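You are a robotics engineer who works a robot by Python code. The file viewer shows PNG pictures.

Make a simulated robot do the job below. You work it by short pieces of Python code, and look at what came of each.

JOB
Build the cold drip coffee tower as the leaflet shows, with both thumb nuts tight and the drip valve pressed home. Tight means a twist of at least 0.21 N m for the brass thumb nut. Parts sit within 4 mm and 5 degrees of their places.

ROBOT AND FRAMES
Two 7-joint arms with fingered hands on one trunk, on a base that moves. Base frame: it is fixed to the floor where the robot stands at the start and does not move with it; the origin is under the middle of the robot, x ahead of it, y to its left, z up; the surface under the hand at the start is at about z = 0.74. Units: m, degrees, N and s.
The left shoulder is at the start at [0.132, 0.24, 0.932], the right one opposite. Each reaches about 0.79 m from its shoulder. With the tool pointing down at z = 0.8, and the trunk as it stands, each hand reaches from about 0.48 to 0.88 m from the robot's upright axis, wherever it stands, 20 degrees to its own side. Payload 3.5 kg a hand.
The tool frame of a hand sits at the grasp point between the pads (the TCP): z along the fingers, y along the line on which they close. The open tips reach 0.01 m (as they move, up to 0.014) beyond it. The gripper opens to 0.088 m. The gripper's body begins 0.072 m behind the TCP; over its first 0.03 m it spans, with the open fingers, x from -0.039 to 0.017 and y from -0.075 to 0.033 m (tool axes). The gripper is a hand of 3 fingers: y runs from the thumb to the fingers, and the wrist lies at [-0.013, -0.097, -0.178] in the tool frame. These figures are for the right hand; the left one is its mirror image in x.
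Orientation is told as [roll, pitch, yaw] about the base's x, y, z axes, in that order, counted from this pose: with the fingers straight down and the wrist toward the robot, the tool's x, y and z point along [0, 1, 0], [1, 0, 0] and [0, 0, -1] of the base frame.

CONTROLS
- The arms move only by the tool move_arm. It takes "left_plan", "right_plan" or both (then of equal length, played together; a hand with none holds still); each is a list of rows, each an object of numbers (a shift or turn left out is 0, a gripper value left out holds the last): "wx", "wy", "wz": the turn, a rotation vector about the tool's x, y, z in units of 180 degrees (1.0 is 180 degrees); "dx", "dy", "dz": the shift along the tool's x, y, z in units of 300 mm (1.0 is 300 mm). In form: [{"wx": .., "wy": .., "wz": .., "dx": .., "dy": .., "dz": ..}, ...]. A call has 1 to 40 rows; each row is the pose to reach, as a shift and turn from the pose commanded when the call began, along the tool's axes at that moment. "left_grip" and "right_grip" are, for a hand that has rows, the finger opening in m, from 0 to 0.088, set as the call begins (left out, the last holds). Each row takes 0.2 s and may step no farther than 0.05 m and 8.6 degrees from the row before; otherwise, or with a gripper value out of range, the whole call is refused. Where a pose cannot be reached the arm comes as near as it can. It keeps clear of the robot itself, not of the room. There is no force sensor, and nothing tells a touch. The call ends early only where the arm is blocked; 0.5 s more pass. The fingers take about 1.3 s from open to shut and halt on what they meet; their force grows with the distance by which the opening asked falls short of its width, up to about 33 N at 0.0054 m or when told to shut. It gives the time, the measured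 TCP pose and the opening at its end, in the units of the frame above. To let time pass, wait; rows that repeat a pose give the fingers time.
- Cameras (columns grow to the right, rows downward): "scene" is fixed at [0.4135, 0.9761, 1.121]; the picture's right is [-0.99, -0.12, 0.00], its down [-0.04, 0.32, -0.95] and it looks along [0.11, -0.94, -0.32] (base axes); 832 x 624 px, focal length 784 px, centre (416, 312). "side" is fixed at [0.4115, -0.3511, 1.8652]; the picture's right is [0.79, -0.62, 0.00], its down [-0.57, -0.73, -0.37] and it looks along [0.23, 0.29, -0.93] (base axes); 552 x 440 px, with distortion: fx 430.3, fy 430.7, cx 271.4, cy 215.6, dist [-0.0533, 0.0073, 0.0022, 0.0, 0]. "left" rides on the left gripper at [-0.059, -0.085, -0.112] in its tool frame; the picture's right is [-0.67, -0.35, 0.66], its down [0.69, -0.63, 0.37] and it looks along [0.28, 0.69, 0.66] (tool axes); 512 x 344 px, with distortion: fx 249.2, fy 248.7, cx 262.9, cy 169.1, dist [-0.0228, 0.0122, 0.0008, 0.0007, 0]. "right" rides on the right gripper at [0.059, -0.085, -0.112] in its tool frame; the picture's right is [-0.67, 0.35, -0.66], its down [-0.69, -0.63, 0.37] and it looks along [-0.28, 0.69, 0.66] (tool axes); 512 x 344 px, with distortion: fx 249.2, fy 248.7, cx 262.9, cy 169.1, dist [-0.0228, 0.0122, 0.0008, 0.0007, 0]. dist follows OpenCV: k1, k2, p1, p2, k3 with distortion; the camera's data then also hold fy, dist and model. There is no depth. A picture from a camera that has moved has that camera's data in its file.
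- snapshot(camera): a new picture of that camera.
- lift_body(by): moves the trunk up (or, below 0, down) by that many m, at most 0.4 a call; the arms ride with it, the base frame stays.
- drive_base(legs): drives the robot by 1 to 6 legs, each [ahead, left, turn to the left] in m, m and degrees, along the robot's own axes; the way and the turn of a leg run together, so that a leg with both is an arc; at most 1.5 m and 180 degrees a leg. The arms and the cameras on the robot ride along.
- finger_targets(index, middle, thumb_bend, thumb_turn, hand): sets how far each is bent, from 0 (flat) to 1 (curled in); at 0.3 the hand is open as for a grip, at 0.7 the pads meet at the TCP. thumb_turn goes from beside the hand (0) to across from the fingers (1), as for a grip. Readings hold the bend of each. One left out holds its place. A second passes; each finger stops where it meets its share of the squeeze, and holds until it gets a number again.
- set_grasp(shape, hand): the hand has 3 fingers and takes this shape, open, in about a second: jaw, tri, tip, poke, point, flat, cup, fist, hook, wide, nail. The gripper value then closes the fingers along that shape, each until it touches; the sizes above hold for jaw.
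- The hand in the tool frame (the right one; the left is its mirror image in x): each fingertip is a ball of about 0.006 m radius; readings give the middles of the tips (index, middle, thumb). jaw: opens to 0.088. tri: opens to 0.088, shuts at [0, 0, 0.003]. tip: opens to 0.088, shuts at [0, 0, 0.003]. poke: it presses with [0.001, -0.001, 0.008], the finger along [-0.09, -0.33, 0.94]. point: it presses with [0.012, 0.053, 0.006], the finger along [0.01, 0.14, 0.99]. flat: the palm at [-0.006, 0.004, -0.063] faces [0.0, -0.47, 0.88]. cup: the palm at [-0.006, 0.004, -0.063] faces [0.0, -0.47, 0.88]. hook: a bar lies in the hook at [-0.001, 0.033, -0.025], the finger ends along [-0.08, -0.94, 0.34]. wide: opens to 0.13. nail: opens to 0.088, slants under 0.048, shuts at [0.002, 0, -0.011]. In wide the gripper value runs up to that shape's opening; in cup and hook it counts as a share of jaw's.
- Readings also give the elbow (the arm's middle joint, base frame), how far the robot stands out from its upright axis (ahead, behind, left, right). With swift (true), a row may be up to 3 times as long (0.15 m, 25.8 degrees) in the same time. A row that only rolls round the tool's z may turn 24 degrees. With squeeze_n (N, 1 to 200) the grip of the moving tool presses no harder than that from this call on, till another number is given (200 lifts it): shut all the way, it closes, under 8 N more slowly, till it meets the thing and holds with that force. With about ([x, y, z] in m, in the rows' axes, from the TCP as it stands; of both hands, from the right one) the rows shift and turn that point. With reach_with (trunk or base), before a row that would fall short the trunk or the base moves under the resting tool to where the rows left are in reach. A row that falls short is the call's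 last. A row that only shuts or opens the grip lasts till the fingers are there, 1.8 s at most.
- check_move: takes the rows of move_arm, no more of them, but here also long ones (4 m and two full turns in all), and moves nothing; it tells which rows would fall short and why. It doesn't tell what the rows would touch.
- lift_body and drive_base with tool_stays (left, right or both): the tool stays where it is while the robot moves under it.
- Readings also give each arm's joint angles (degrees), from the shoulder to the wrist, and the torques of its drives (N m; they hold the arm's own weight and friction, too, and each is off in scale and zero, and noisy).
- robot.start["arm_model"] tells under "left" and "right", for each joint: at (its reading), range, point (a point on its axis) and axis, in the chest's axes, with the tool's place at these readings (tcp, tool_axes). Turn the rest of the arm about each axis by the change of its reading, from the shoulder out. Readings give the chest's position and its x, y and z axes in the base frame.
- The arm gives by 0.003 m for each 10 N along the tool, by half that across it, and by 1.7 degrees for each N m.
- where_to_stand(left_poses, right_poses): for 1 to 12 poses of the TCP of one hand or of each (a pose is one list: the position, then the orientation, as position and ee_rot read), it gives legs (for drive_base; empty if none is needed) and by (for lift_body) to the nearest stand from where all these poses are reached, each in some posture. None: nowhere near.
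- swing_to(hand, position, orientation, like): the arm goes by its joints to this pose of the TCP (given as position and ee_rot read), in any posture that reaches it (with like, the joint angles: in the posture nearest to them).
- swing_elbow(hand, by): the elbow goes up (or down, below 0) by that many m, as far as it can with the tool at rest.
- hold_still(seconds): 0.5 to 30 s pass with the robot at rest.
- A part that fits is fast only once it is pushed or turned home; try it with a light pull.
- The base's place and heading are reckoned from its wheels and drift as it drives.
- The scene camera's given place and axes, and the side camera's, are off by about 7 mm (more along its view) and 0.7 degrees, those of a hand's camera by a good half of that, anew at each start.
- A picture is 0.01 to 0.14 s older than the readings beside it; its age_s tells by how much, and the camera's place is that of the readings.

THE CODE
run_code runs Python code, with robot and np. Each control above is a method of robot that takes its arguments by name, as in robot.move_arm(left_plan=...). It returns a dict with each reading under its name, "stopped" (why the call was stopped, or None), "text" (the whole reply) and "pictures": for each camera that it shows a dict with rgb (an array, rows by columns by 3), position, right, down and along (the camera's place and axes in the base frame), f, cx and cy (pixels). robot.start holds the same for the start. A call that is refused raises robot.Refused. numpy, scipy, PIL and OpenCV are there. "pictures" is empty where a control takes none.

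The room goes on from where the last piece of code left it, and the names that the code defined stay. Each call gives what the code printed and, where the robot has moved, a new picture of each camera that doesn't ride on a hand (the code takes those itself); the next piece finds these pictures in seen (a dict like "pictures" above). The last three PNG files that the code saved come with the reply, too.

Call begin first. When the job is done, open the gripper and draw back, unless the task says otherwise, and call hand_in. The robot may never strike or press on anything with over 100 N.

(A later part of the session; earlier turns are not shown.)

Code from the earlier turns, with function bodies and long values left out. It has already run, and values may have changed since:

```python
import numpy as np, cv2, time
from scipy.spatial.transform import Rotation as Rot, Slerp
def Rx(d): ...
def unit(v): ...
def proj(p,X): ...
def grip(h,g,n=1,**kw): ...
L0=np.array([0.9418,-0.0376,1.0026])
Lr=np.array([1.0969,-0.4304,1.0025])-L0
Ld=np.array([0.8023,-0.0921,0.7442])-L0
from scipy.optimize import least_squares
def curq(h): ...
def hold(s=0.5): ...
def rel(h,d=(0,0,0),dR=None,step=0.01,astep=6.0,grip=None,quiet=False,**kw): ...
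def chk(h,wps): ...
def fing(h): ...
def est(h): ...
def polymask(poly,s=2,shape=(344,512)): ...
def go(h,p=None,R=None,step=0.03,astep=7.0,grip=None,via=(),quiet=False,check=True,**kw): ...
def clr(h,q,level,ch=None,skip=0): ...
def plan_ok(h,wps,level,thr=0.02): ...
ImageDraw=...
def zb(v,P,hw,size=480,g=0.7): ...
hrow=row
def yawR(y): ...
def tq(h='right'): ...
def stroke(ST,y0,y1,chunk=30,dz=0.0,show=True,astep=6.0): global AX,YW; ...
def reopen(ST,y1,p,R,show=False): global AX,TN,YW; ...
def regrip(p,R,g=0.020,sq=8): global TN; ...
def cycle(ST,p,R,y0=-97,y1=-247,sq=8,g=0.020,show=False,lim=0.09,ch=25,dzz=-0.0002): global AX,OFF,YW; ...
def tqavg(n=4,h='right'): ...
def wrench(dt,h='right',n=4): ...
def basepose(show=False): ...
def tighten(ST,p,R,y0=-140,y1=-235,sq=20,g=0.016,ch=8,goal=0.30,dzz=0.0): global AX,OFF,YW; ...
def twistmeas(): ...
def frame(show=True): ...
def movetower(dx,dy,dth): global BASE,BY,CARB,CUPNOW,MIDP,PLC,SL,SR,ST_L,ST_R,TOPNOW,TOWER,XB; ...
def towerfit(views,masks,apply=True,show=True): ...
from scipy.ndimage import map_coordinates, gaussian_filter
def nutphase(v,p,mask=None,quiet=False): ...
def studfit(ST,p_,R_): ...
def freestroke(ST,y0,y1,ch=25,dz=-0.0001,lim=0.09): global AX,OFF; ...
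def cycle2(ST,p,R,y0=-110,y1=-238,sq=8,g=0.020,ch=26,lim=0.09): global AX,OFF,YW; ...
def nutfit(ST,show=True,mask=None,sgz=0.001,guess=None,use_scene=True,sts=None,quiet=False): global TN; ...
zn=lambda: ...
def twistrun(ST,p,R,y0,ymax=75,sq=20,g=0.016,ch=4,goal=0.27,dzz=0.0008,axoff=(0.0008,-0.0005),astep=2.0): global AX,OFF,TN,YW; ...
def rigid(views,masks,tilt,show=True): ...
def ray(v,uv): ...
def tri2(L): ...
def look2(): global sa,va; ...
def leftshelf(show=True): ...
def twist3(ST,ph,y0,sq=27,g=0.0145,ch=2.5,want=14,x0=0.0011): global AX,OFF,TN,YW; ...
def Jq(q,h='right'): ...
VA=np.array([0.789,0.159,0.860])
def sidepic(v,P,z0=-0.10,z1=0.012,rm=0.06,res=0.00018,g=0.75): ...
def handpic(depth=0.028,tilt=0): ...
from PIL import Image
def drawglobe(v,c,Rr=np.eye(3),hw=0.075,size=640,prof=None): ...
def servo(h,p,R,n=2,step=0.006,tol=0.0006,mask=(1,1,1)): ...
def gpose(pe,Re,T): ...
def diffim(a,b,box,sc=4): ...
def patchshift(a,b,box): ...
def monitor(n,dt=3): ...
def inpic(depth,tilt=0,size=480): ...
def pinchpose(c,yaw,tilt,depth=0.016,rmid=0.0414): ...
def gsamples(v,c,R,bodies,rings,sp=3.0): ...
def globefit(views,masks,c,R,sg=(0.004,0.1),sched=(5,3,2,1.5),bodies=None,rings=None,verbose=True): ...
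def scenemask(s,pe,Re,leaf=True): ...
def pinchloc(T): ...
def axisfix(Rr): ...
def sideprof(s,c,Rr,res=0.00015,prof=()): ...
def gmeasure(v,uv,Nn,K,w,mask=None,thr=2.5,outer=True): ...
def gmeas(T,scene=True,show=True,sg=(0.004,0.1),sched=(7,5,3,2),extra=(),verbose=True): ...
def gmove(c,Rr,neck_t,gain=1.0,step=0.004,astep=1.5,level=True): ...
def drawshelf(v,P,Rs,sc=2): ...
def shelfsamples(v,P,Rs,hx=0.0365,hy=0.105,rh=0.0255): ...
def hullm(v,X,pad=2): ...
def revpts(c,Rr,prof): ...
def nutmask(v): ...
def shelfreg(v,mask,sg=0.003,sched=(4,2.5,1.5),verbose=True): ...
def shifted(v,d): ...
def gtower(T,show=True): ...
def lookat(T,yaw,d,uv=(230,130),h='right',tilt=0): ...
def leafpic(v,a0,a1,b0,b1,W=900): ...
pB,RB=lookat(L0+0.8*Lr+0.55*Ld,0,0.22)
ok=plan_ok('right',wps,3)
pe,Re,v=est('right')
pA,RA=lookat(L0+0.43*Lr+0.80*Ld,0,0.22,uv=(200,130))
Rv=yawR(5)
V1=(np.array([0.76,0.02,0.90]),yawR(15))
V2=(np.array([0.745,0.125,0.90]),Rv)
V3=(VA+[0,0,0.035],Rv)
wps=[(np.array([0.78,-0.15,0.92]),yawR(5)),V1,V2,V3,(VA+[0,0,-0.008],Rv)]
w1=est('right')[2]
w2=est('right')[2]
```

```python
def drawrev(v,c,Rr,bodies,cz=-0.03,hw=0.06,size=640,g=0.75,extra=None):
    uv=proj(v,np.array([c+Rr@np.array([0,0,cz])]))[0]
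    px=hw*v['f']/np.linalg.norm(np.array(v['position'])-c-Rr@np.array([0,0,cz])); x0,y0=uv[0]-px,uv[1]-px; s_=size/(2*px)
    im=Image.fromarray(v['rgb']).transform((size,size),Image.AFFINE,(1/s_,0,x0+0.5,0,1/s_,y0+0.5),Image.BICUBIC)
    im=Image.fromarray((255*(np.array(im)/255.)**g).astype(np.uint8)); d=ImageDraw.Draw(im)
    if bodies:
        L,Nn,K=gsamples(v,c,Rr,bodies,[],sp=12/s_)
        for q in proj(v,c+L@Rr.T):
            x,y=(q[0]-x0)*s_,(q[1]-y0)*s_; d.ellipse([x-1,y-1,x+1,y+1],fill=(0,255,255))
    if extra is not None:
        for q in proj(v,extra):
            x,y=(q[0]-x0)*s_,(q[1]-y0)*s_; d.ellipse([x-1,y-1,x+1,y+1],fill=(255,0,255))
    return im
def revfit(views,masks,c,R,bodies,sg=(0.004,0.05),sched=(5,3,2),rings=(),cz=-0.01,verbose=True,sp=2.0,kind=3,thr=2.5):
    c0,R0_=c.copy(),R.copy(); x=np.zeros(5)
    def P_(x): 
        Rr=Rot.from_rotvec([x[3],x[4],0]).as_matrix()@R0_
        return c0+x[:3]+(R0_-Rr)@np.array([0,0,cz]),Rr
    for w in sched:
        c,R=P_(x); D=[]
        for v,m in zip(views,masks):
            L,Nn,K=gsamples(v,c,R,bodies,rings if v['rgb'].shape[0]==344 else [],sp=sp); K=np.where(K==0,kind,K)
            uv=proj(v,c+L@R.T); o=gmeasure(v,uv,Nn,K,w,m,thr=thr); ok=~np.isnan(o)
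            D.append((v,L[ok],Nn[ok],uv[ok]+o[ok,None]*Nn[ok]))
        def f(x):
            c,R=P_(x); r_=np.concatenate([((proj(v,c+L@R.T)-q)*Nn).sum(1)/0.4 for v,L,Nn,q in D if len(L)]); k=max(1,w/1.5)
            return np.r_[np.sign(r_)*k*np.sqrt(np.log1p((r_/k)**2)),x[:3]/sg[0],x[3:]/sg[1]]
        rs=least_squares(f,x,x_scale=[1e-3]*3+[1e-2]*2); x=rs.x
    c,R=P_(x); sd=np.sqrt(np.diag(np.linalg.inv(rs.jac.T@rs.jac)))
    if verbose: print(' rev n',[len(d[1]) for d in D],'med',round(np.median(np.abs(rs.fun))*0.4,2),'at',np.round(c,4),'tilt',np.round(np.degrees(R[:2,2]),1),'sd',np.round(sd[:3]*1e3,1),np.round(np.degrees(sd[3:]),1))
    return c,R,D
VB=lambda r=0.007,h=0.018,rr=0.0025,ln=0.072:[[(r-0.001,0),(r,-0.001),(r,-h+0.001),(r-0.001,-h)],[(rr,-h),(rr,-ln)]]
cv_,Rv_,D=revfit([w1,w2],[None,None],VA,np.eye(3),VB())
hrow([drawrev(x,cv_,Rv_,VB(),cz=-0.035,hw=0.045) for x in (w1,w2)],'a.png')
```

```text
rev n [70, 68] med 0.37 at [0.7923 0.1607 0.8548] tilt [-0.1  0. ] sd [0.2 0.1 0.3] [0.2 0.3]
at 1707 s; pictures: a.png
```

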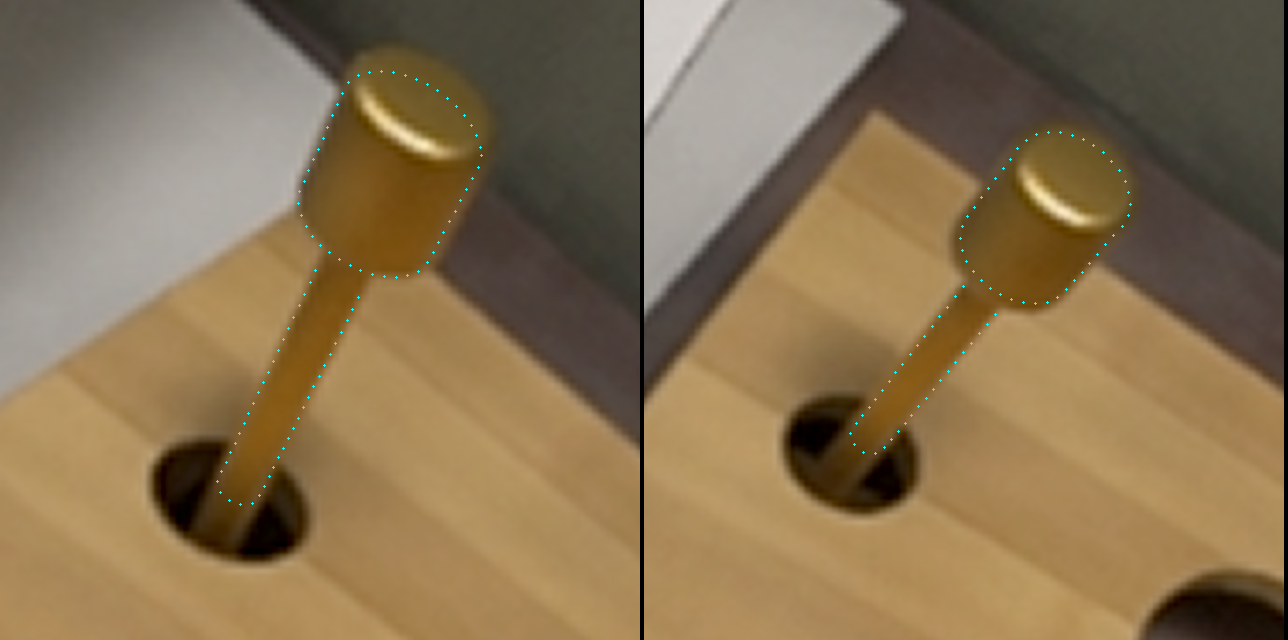

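```python
VBK=VB(0.0075,0.020)
cv_,Rv_,D=revfit([w1,w2],[None,None],cv_+[0,0,0.003],np.eye(3),VBK)
grip('right',0.032,n=2)
Rv=yawR(2)
go('right',cv_+[-0.02,-0.03,0.035],Rv,step=0.015); hold(0.5); w3=est('right')[2]; print(curq('right'),clr('right',curq('right'),3))
go('right',cv_+[0,0,0.025],Rv,step=0.01); hold(0.5); pe,Re,w4=est('right'); print(curq('right'),clr('right',curq('right'),3))
MP32=polymask([(492,362),(520,315),(575,265),(660,240),(700,226),(800,235),(1024,300),(1024,688),(620,550),(525,552),(455,520),(443,490),(462,460),(555,452),(565,420),(530,410),(522,385)])
for V_,M_ in (([w1,w2,w3,w4],[None,None,MP32,MP32]),([w3,w4],[MP32,MP32])):
    cv2_,Rv2_,D=revfit(V_,M_,cv_,np.eye(3),VBK)
hrow([drawrev(x,cv2_,Rv2_,VBK,cz=-0.03,hw=0.045) for x in (w2,w3,w4)],'a.png')
Image.fromarray(w4['rgb']).resize((1024,688),Image.LANCZOS).save('b.png')
```

```text
rev n [76, 71] med 0.28 at [0.7932 0.1612 0.8548] tilt [0.5 0.3] sd [0.2 0.1 0.3] [0.2 0.2]
[ 113.    41.9  -95.    74.5 -136.9   89.9 -114.5] (np.float64(0.06477376359258787), np.float64(0.04935388618464877))
  off by [-3.4 -2.   2. ] [-0.11  0.2   0.37]
[ 111.2   34.3  -94.4   60.  -134.8   86.6 -119.5] (np.float64(0.06144981737982168), np.float64(0.0211825923280886))
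 rev n [73, 61, 60, 51] med 0.41 at [0.7896 0.1586 0.8594] tilt [-4. -3.] sd [0.1 0.1 0.1] [0.1 0.1]
 rev n [67, 53] med 0.53 at [0.7883 0.1586 0.8627] tilt [-2.6 -4.7] sd [0.3 0.1 0.5] [0.2 0.3]
at 1711 s; pictures: scene, side, a.png, b.png
```

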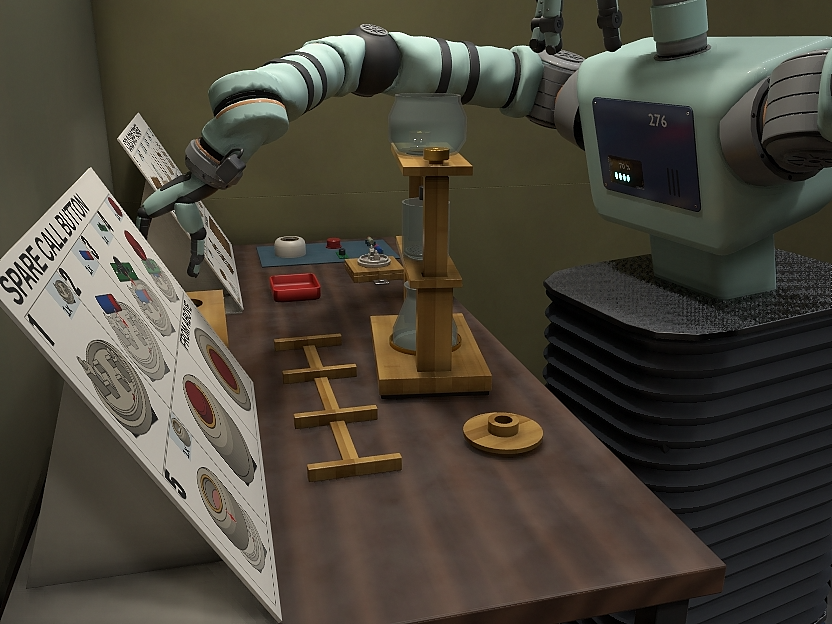

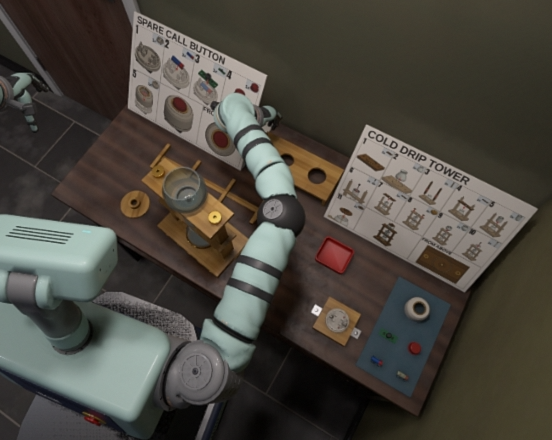

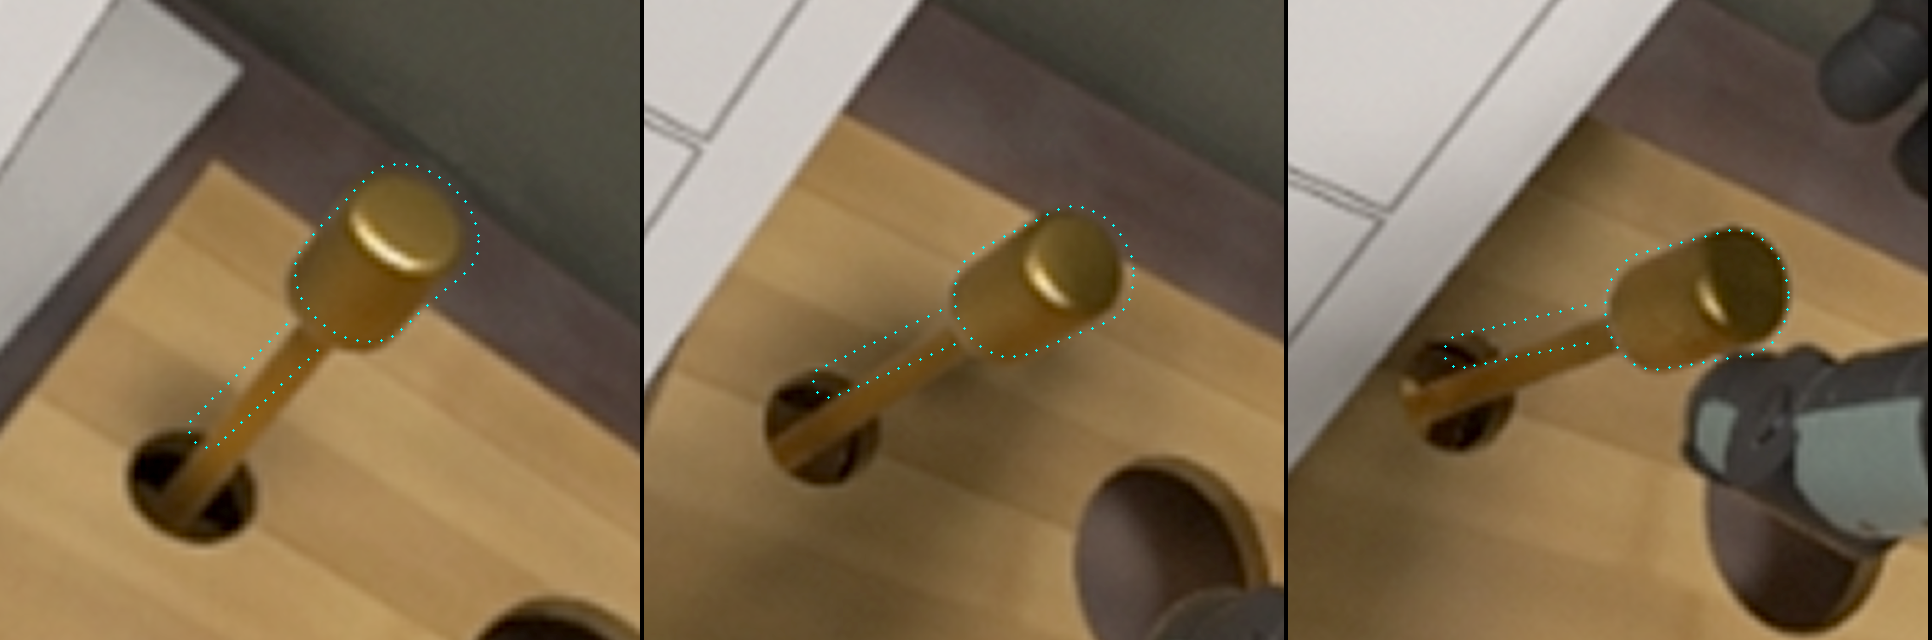

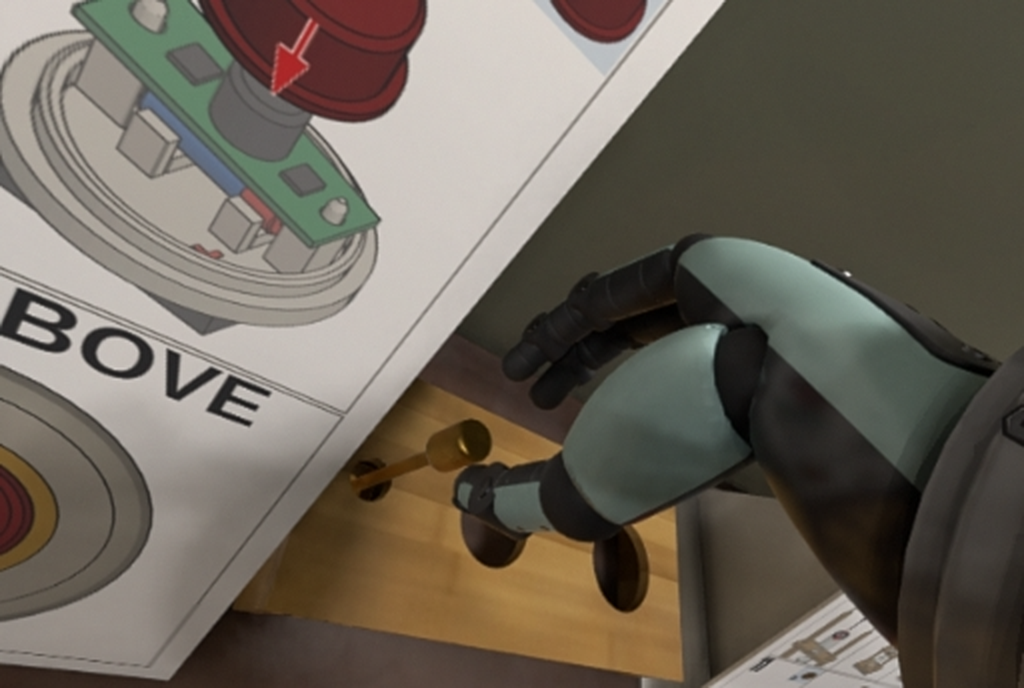

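```python
KB=[VBK[0]]
L_=[]
for w_,m_ in ((w1,None),(w2,None),(w3,MP32),(w4,MP32)):
    c_i,R_i,D=revfit([w_],[m_],np.array([0.790,0.159,0.859]),np.eye(3),KB,sg=(0.004,0.001),sched=(6,4,2,1.5),sp=1.5)
    L_.append((w_,proj(w_,np.array([c_i+[0,0,-0.01]]))[0]))
for sub in (L_,L_[:2],L_[1:],L_[2:]):
    X=tri2(sub); X=X[0] if isinstance(X,tuple) else X
    print(X,[np.round(proj(w_,np.array([X]))[0]-uv_,1) for w_,uv_ in L_])
X=tri2(L_); X=X[0] if isinstance(X,tuple) else X
cv_=X+[0,0,0.01]
hrow([drawrev(x,cv_,np.eye(3),VBK,cz=-0.03,hw=0.045) for x in (w2,w3,w4)],'a.png')
```

```text
rev n [54] med 0.09 at [0.7913 0.1596 0.8591] tilt [-0.  0.] sd [0.6 0.5 0.7] [0.1 0.1]
 rev n [53] med 0.16 at [0.792  0.1608 0.8556] tilt [-0.  0.] sd [0.7 0.2 1. ] [0.1 0.1]
 rev n [57] med 0.16 at [0.7922 0.1586 0.8562] tilt [ 0. -0.] sd [0.6 0.1 0.8] [0.1 0.1]
 rev n [45] med 0.08 at [0.7902 0.1582 0.8609] tilt [-0. -0.] sd [0.5 0.3 0.7] [0.1 0.1]
[0.7894 0.159  0.8505] [array([-1. , -0.3]), array([ 1.8, -0. ]), array([0.6, 0. ]), array([-1.5,  0.2])]
[0.7918 0.1605 0.8472] [array([-0.9,  0.5]), array([ 0.8, -0.6]), array([-1.5, -1.9]), array([-4.1, -2.7])]
[0.7883 0.1593 0.8519] [array([-2.1, -1.6]), array([ 1.1, -0.6]), array([0.3, 0.1]), array([-1.5,  0.8])]
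[0.788  0.1595 0.8532] [array([-2. , -2.9]), array([ 1.4, -1.6]), array([ 0.8, -0.4]), array([-0.9,  0.5])]
at 1711 s; pictures: a.png
```

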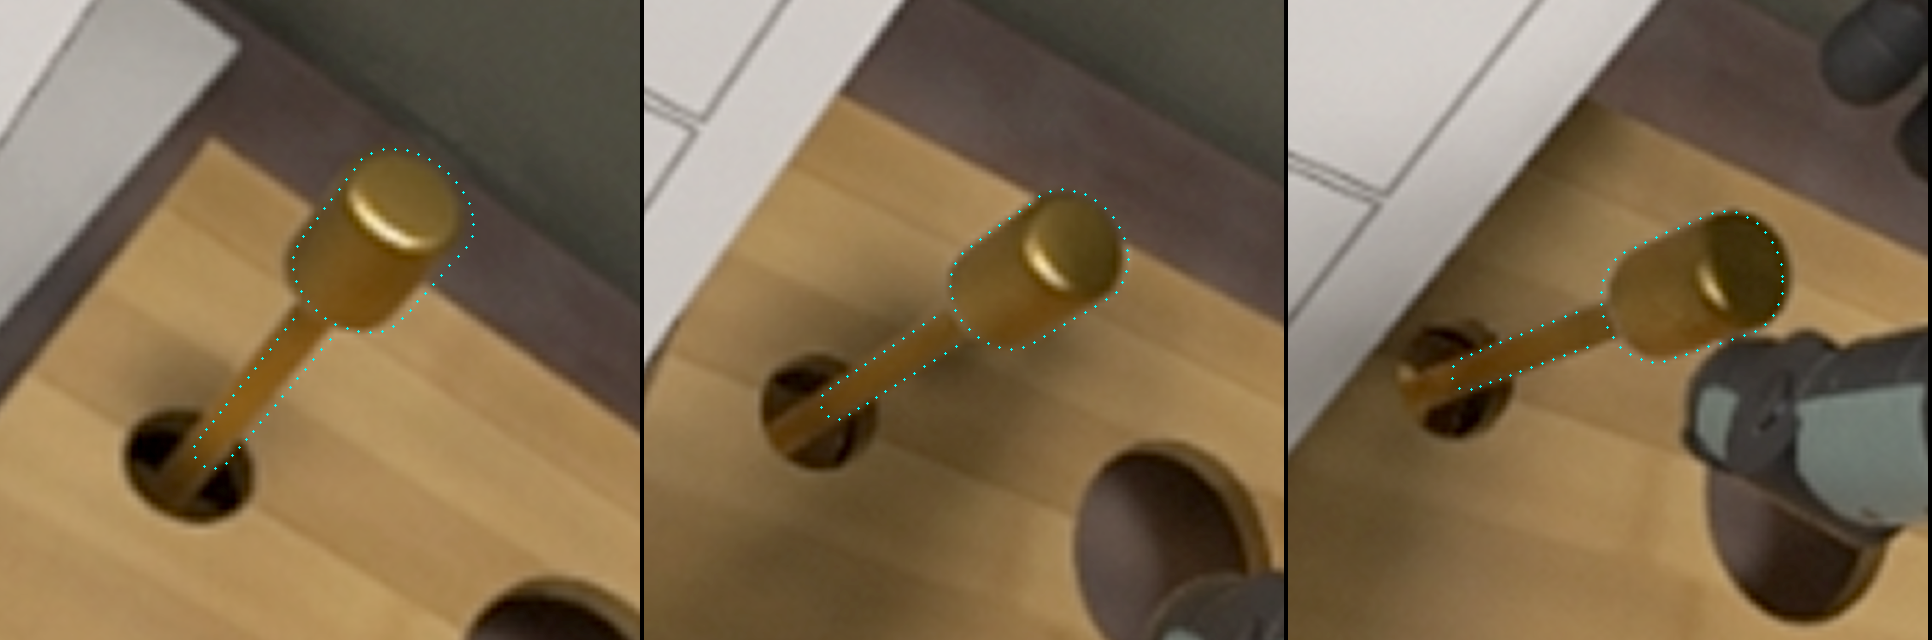

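```python
def knobw(v,guess,mask,z=0.860):
    c_i,R_i,D=revfit([v],[mask],guess,np.eye(3),KB,sg=(0.004,0.001),sched=(5,3,2,1.5),sp=1.5,verbose=False)
    o=np.array(v['position']); m=c_i+[0,0,-0.01]; t=(z-0.01-o[2])/(m[2]-o[2]); return o+t*(m-o)+[0,0,0.01],c_i
kw_,ci=knobw(w4,cv_,MP32); print(kw_,ci,pe)
rel('right',kw_+[0,0,0.010]-pe,step=0.005); hold(0.5); pe,Re,w5=est('right')
kw_,ci=knobw(w5,kw_,MP32); print(kw_,ci,'tool',Re.T@(kw_-pe)*1e3)
rel('right',kw_+[0,0,-0.005]-pe,step=0.004); hold(0.5); pe,Re,w6=est('right')
kw_,ci=knobw(w6,kw_,MP32); print(kw_,ci,'tool',Re.T@(kw_-pe)*1e3, clr('right',curq('right'),3))
hrow([drawrev(x,kw_,np.eye(3),VBK,cz=-0.02,hw=0.05) for x in (w5,w6)],'a.png')
```

```text
[0.7907 0.1579 0.86  ] [0.7901 0.1583 0.8609] [0.7898 0.159  0.8821]
[0.7883 0.1599 0.86  ] [0.7889 0.1595 0.8591] tool [ 0.8466 -2.0347  7.9688]
[0.7899 0.1593 0.86  ] [0.7912 0.1585 0.8583] tool [ 0.7093  0.491  -4.1831] (np.float64(0.05034996207690061), np.float64(0.020739916605781655))
at 1715 s; pictures: scene, side, a.png
```

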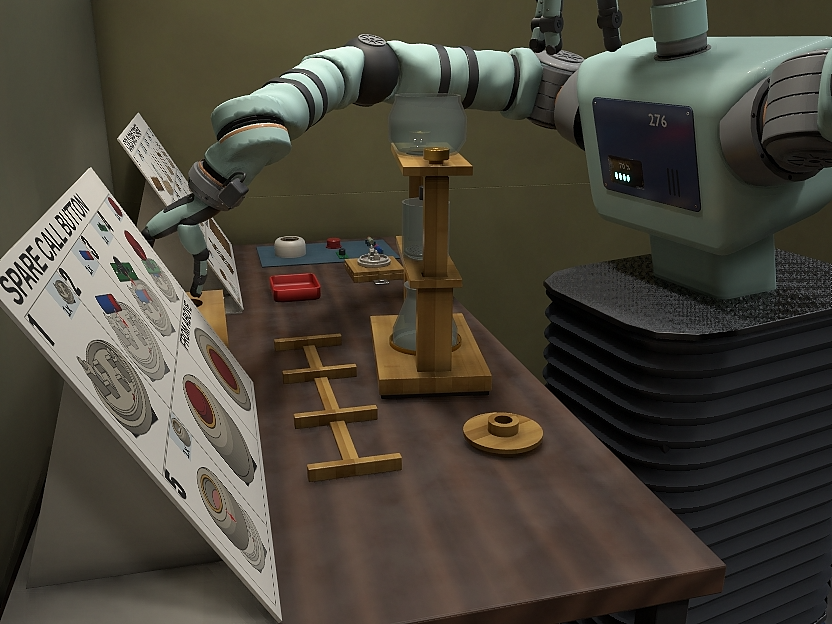

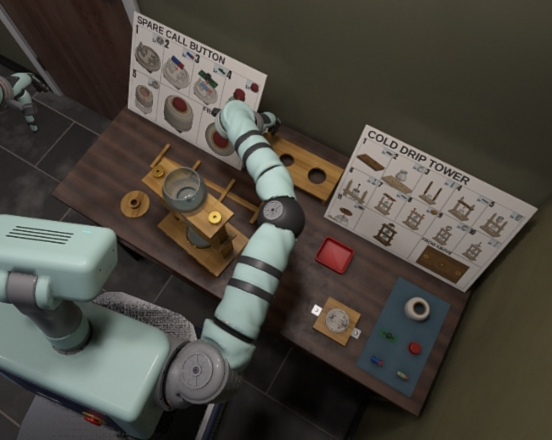

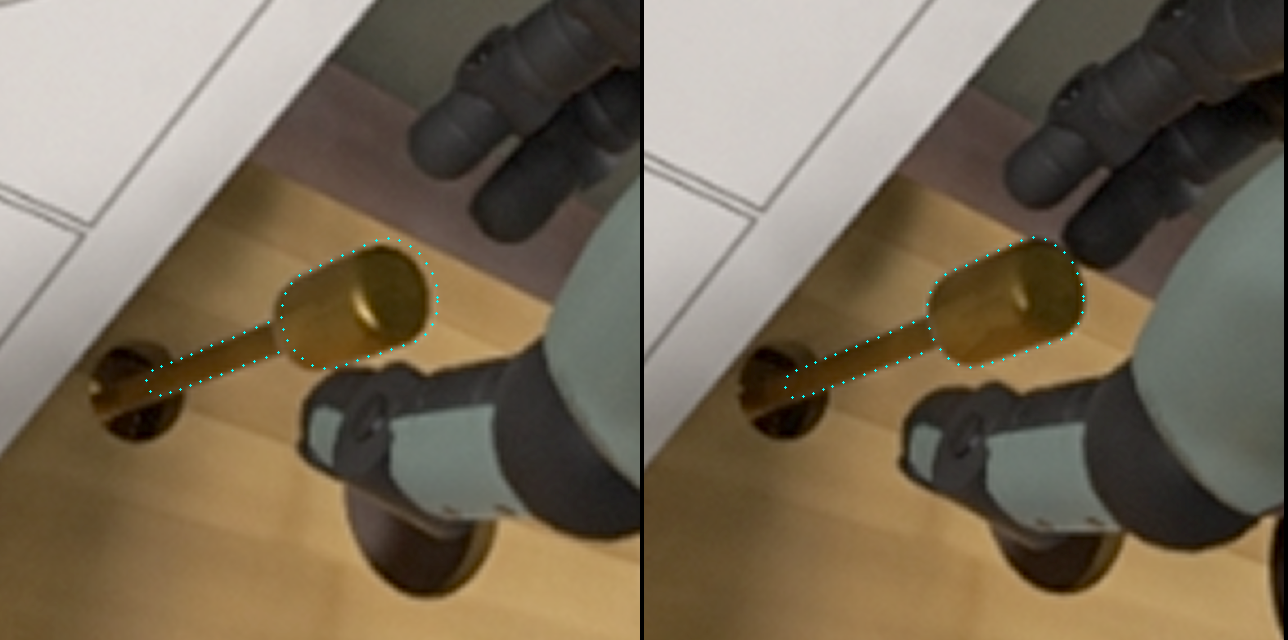

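```python
rel('right',(0.0005,0.0007,-0.002),step=0.002)
grip('right',0.020,n=3,squeeze_n=8); hold(0.5)
grip('right',0.009,n=6,squeeze_n=8); hold(0.8); fing('right')
pe,Re,w7=est('right')
rel('right',(0,0,0.006),step=0.002); hold(0.6); fing('right'); pe,Re,w8=est('right')
TV=(np.array([0,0.001,-0.006]),Re.T@np.eye(3))
c,Rr=gpose(pe,Re,TV)
hrow([drawrev(w7,kw_,np.eye(3),VBK,cz=-0.02,hw=0.05),drawrev(w8,c,Rr,VBK,cz=-0.02,hw=0.05)],'a.png')
Image.fromarray(w8['rgb']).resize((1024,688),Image.LANCZOS).save('b.png')
```

```text
off by [-3.2 -2.1  2.3] [-0.11  0.2   0.37]
  gap 0.011 bend [0.67, 0.66, 0.65, 1.0] tips [[0.008, 0.0098, 0.0031], [-0.0076, 0.011, 0.0029], [-0.0001, -0.0107, 0.0022]]
  gap 0.011 bend [0.67, 0.66, 0.65, 1.0] tips [[0.008, 0.0098, 0.0031], [-0.0076, 0.011, 0.0029], [-0.0001, -0.0107, 0.0022]]
at 1722 s; pictures: scene, side, a.png, b.png
```

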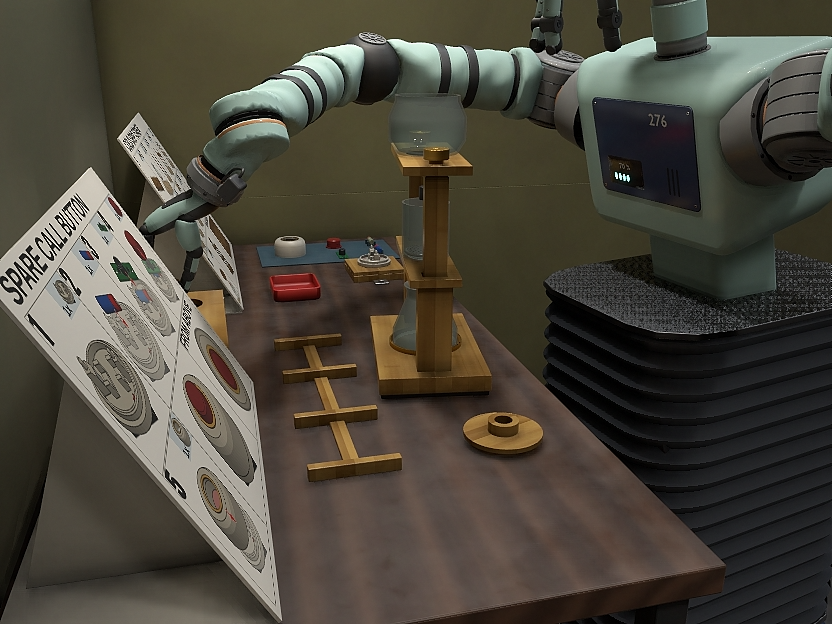

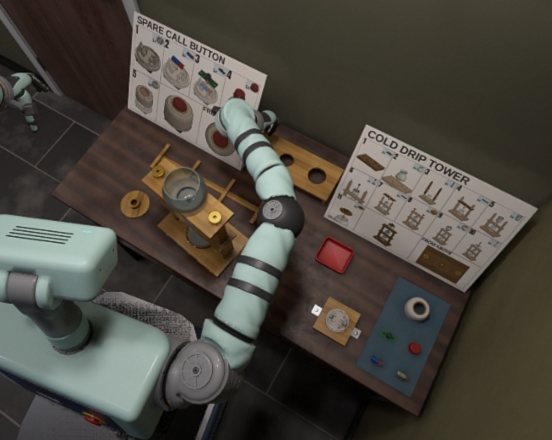

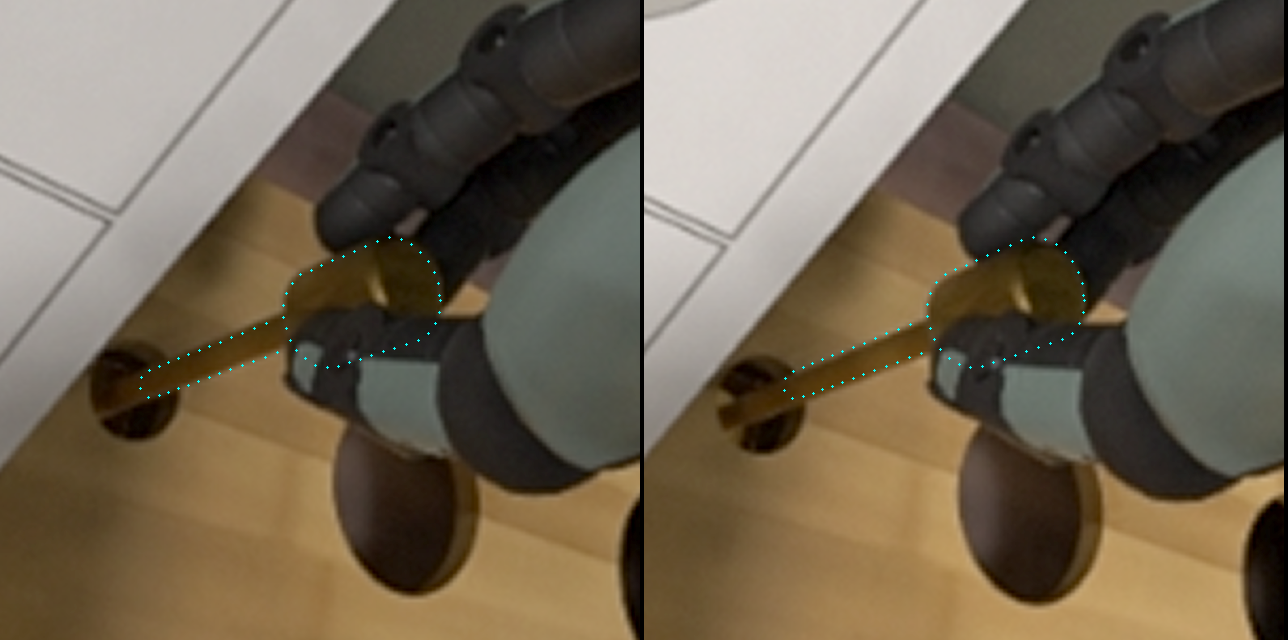

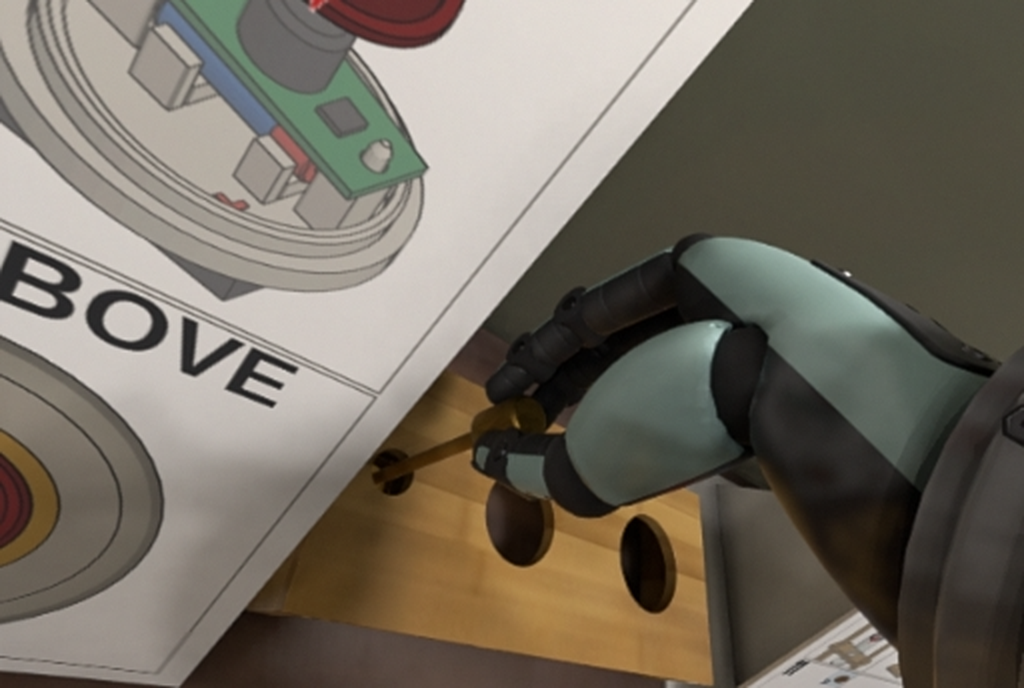

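```python
ims=[]
for dz in (0.014,0.014,0.016):
    rel('right',(0,0,dz),step=0.003,quiet=True); hold(0.5); fing('right'); pe,Re,w8=est('right'); c,Rr=gpose(pe,Re,TV); print(pe)
    ims.append(drawrev(w8,c,Rr,VBK,cz=-0.05,hw=0.05))
hrow(ims,'a.png')
```

```text
gap 0.011 bend [0.67, 0.66, 0.65, 1.0] tips [[0.008, 0.0098, 0.0031], [-0.0076, 0.011, 0.0029], [-0.0001, -0.0107, 0.0022]]
[0.7903 0.1601 0.875 ]
  gap 0.0093 bend [0.66, 0.66, 0.66, 1.0] tips [[0.0072, 0.0103, 0.0032], [-0.0071, 0.0101, 0.003], [0.0, -0.0119, 0.0018]]
[0.7895 0.1602 0.887 ]
  gap 0.0094 bend [0.66, 0.66, 0.66, 1.0] tips [[0.0072, 0.0103, 0.0032], [-0.0071, 0.0101, 0.003], [0.0, -0.0119, 0.0018]]
[0.7898 0.1594 0.904 ]
at 1728 s; pictures: scene, side, a.png
```

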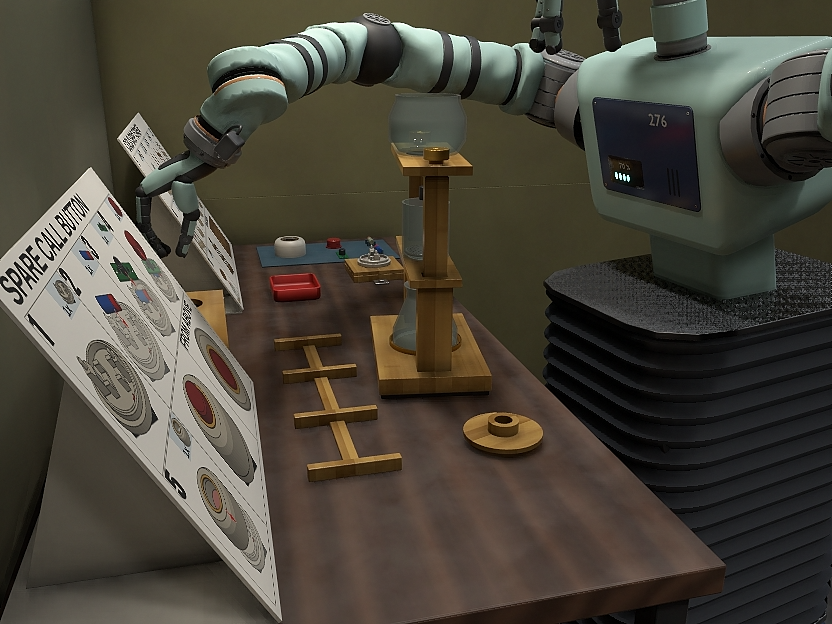

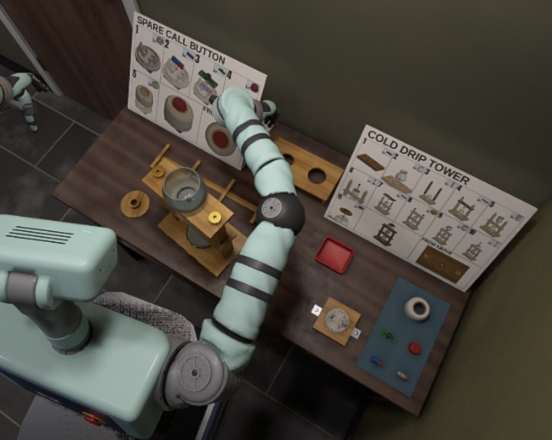

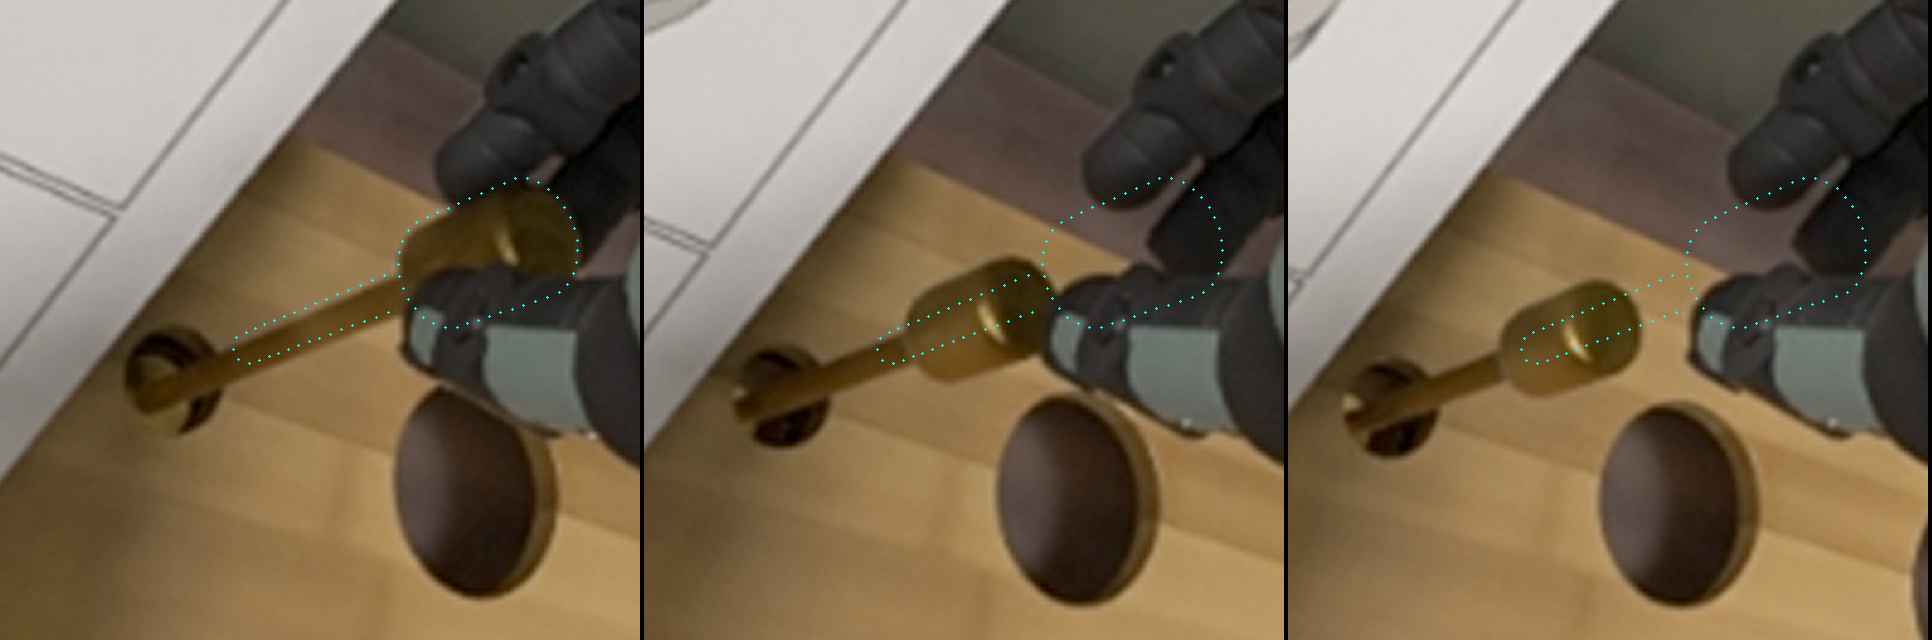

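```python
def circfit(v,c,r,sched=(4,2.5,1.5),fixz=True,kind=3,mask=None,fitr=True,n=48):
    x=np.r_[c,r]; a=np.linspace(0,2*np.pi,n,endpoint=False); U=np.stack([np.cos(a),np.sin(a),0*a],1); x0=x.copy()
    for w in sched:
        uv=proj(v,x[:3]+x[3]*U); tg=np.roll(uv,-1,0)-np.roll(uv,1,0); tg/=np.linalg.norm(tg,axis=1)[:,None]; Nn=np.stack([tg[:,1],-tg[:,0]],1); Nn*=np.sign(((uv-uv.mean(0))*Nn).sum(1))[:,None]
        o=gmeasure(v,uv,Nn,np.full(n,kind),w,mask); ok=~np.isnan(o); q=uv[ok]+o[ok,None]*Nn[ok]
        def f(x):
            r_=((proj(v,x[:3]+x[3]*U[ok])-q)*Nn[ok]).sum(1)/0.4; k=max(1,w/1.5)
            return np.r_[np.sign(r_)*k*np.sqrt(np.log1p((r_/k)**2)),(x-x0)/[0.005,0.005,1e-5 if fixz else 0.005,0.002 if fitr else 1e-5]]
        rs=least_squares(f,x,x_scale=1e-3); x=rs.x
    return x,round(np.median(np.abs(rs.fun))*0.4,2),int(ok.sum())
ims=[]; a=np.linspace(0,2*np.pi,24); U=np.stack([np.cos(a),np.sin(a),0*a],1)
for w_ in (w2,w3,w6,w8):
    x,md,n_=circfit(w_,np.array([0.7895,0.159,0.783]),0.0095,kind=1); print(np.round(x,4),md,n_)
    ims.append(drawrev(w_,x[:3],np.eye(3),None,cz=0,hw=0.02,size=480,g=0.5,extra=x[:3]+x[3]*U))
hrow(ims,'a.png')
```

```text
[0.7886 0.1599 0.783  0.0093] 0.08 47
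[0.7894 0.1593 0.783  0.0094] 0.1 45
[0.7901 0.1593 0.783  0.0094] 0.09 42
[0.7898 0.159  0.783  0.0093] 0.1 42
at 1728 s; pictures: a.png
```

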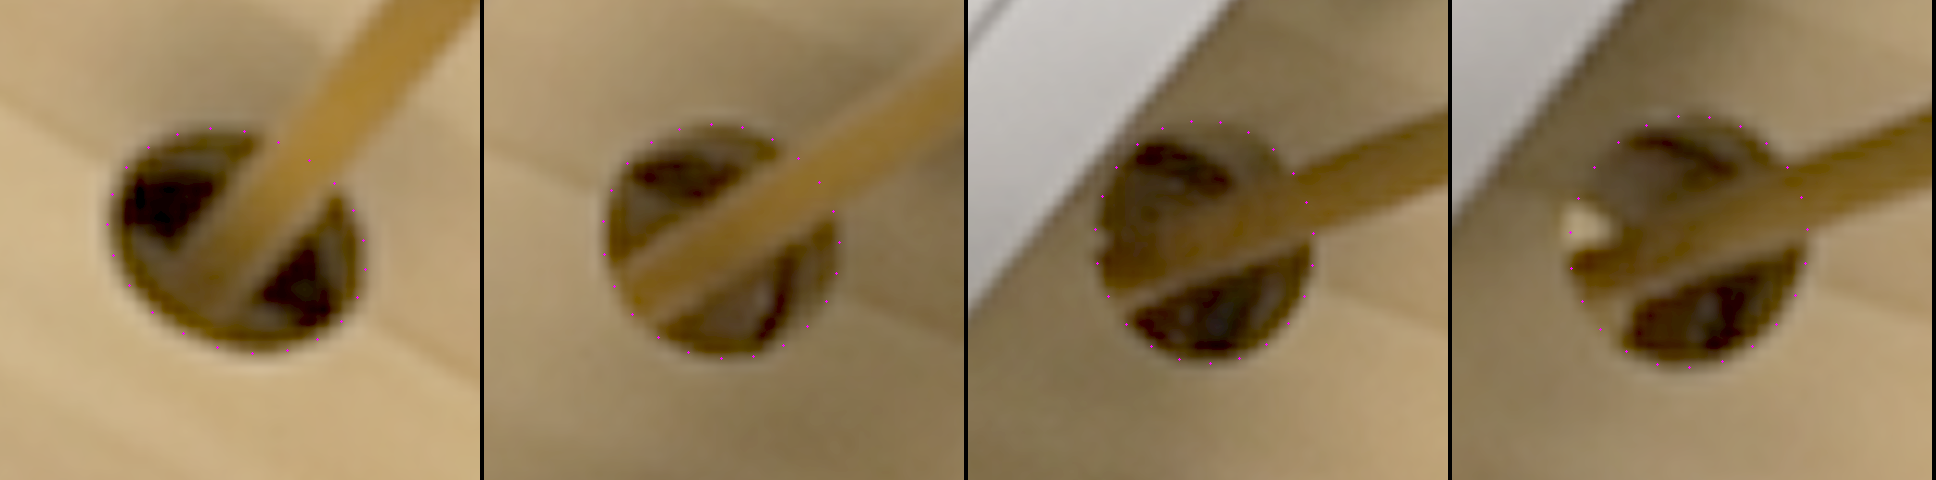

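```python
VH=np.array([0.7897,0.1592,0.783])
grip('right',0.032,n=3); hold(0.5); pe,Re,w5=est('right')
kw_,ci=knobw(w5,np.array([0.7897,0.1592,0.860]),MP32); print(kw_,ci)
rel('right',kw_+[0,0,0.010]-pe,step=0.006,quiet=True); hold(0.5); pe,Re,w5=est('right')
kw_,ci=knobw(w5,kw_,MP32); print(kw_,ci,'tool',Re.T@(kw_-pe)*1e3)
rel('right',kw_+[0,0,-0.007]-pe,step=0.004,quiet=True); hold(0.5); pe,Re,w6=est('right')
kw_,ci=knobw(w6,kw_,MP32); print(kw_,ci,'tool',Re.T@(kw_-pe)*1e3)
e_=Re.T@(kw_-pe)-[0,0.0005,-0.007]
if np.linalg.norm(e_)>0.001:
    rel('right',Re@e_,step=0.002,quiet=True); hold(0.5); pe,Re,w6=est('right'); kw_,ci=knobw(w6,kw_,MP32); print(kw_,ci,'tool',Re.T@(kw_-pe)*1e3)
grip('right',0.020,n=3,squeeze_n=12); hold(0.5)
grip('right',0.005,n=6,squeeze_n=12); hold(0.8); fing('right')
pe,Re,w7=est('right'); TV=(Re.T@(kw_-pe),Re.T@np.eye(3))
rel('right',(0,0,0.014),step=0.002,quiet=True); hold(0.6); fing('right'); pe,Re,w8=est('right'); print(pe)
c,Rr=gpose(pe,Re,TV)
hrow([drawrev(w7,kw_,np.eye(3),VBK,cz=-0.04,hw=0.05),drawrev(w8,c,Rr,VBK,cz=-0.04,hw=0.05),drawrev(w8,VH,np.eye(3),None,cz=0,hw=0.02,g=0.5,extra=VH+0.0094*U)],'a.png')
```

```text
[0.7895 0.1594 0.86  ] [0.7911 0.1584 0.8569]
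[0.7884 0.1597 0.86  ] [0.789  0.1593 0.8591] tool [ 0.2058 -0.1808  8.2982]
[0.79   0.1595 0.86  ] [0.7902 0.1593 0.8597] tool [-1.1297  0.9923 -3.8079]
[0.7867 0.1597 0.86  ] [0.7887 0.1585 0.8575] tool [ 0.882  -1.7204 -8.9127]
  gap 0.0105 bend [0.65, 0.66, 0.66, 1.0] tips [[0.0067, 0.0108, 0.0033], [-0.0071, 0.0105, 0.003], [-0.0002, -0.0099, 0.0023]]
  gap 0.0105 bend [0.65, 0.66, 0.66, 1.0] tips [[0.0067, 0.0108, 0.0033], [-0.0071, 0.0105, 0.003], [-0.0002, -0.0099, 0.0023]]
[0.7895 0.1597 0.865 ]
at 1742 s; pictures: scene, side, a.png
```

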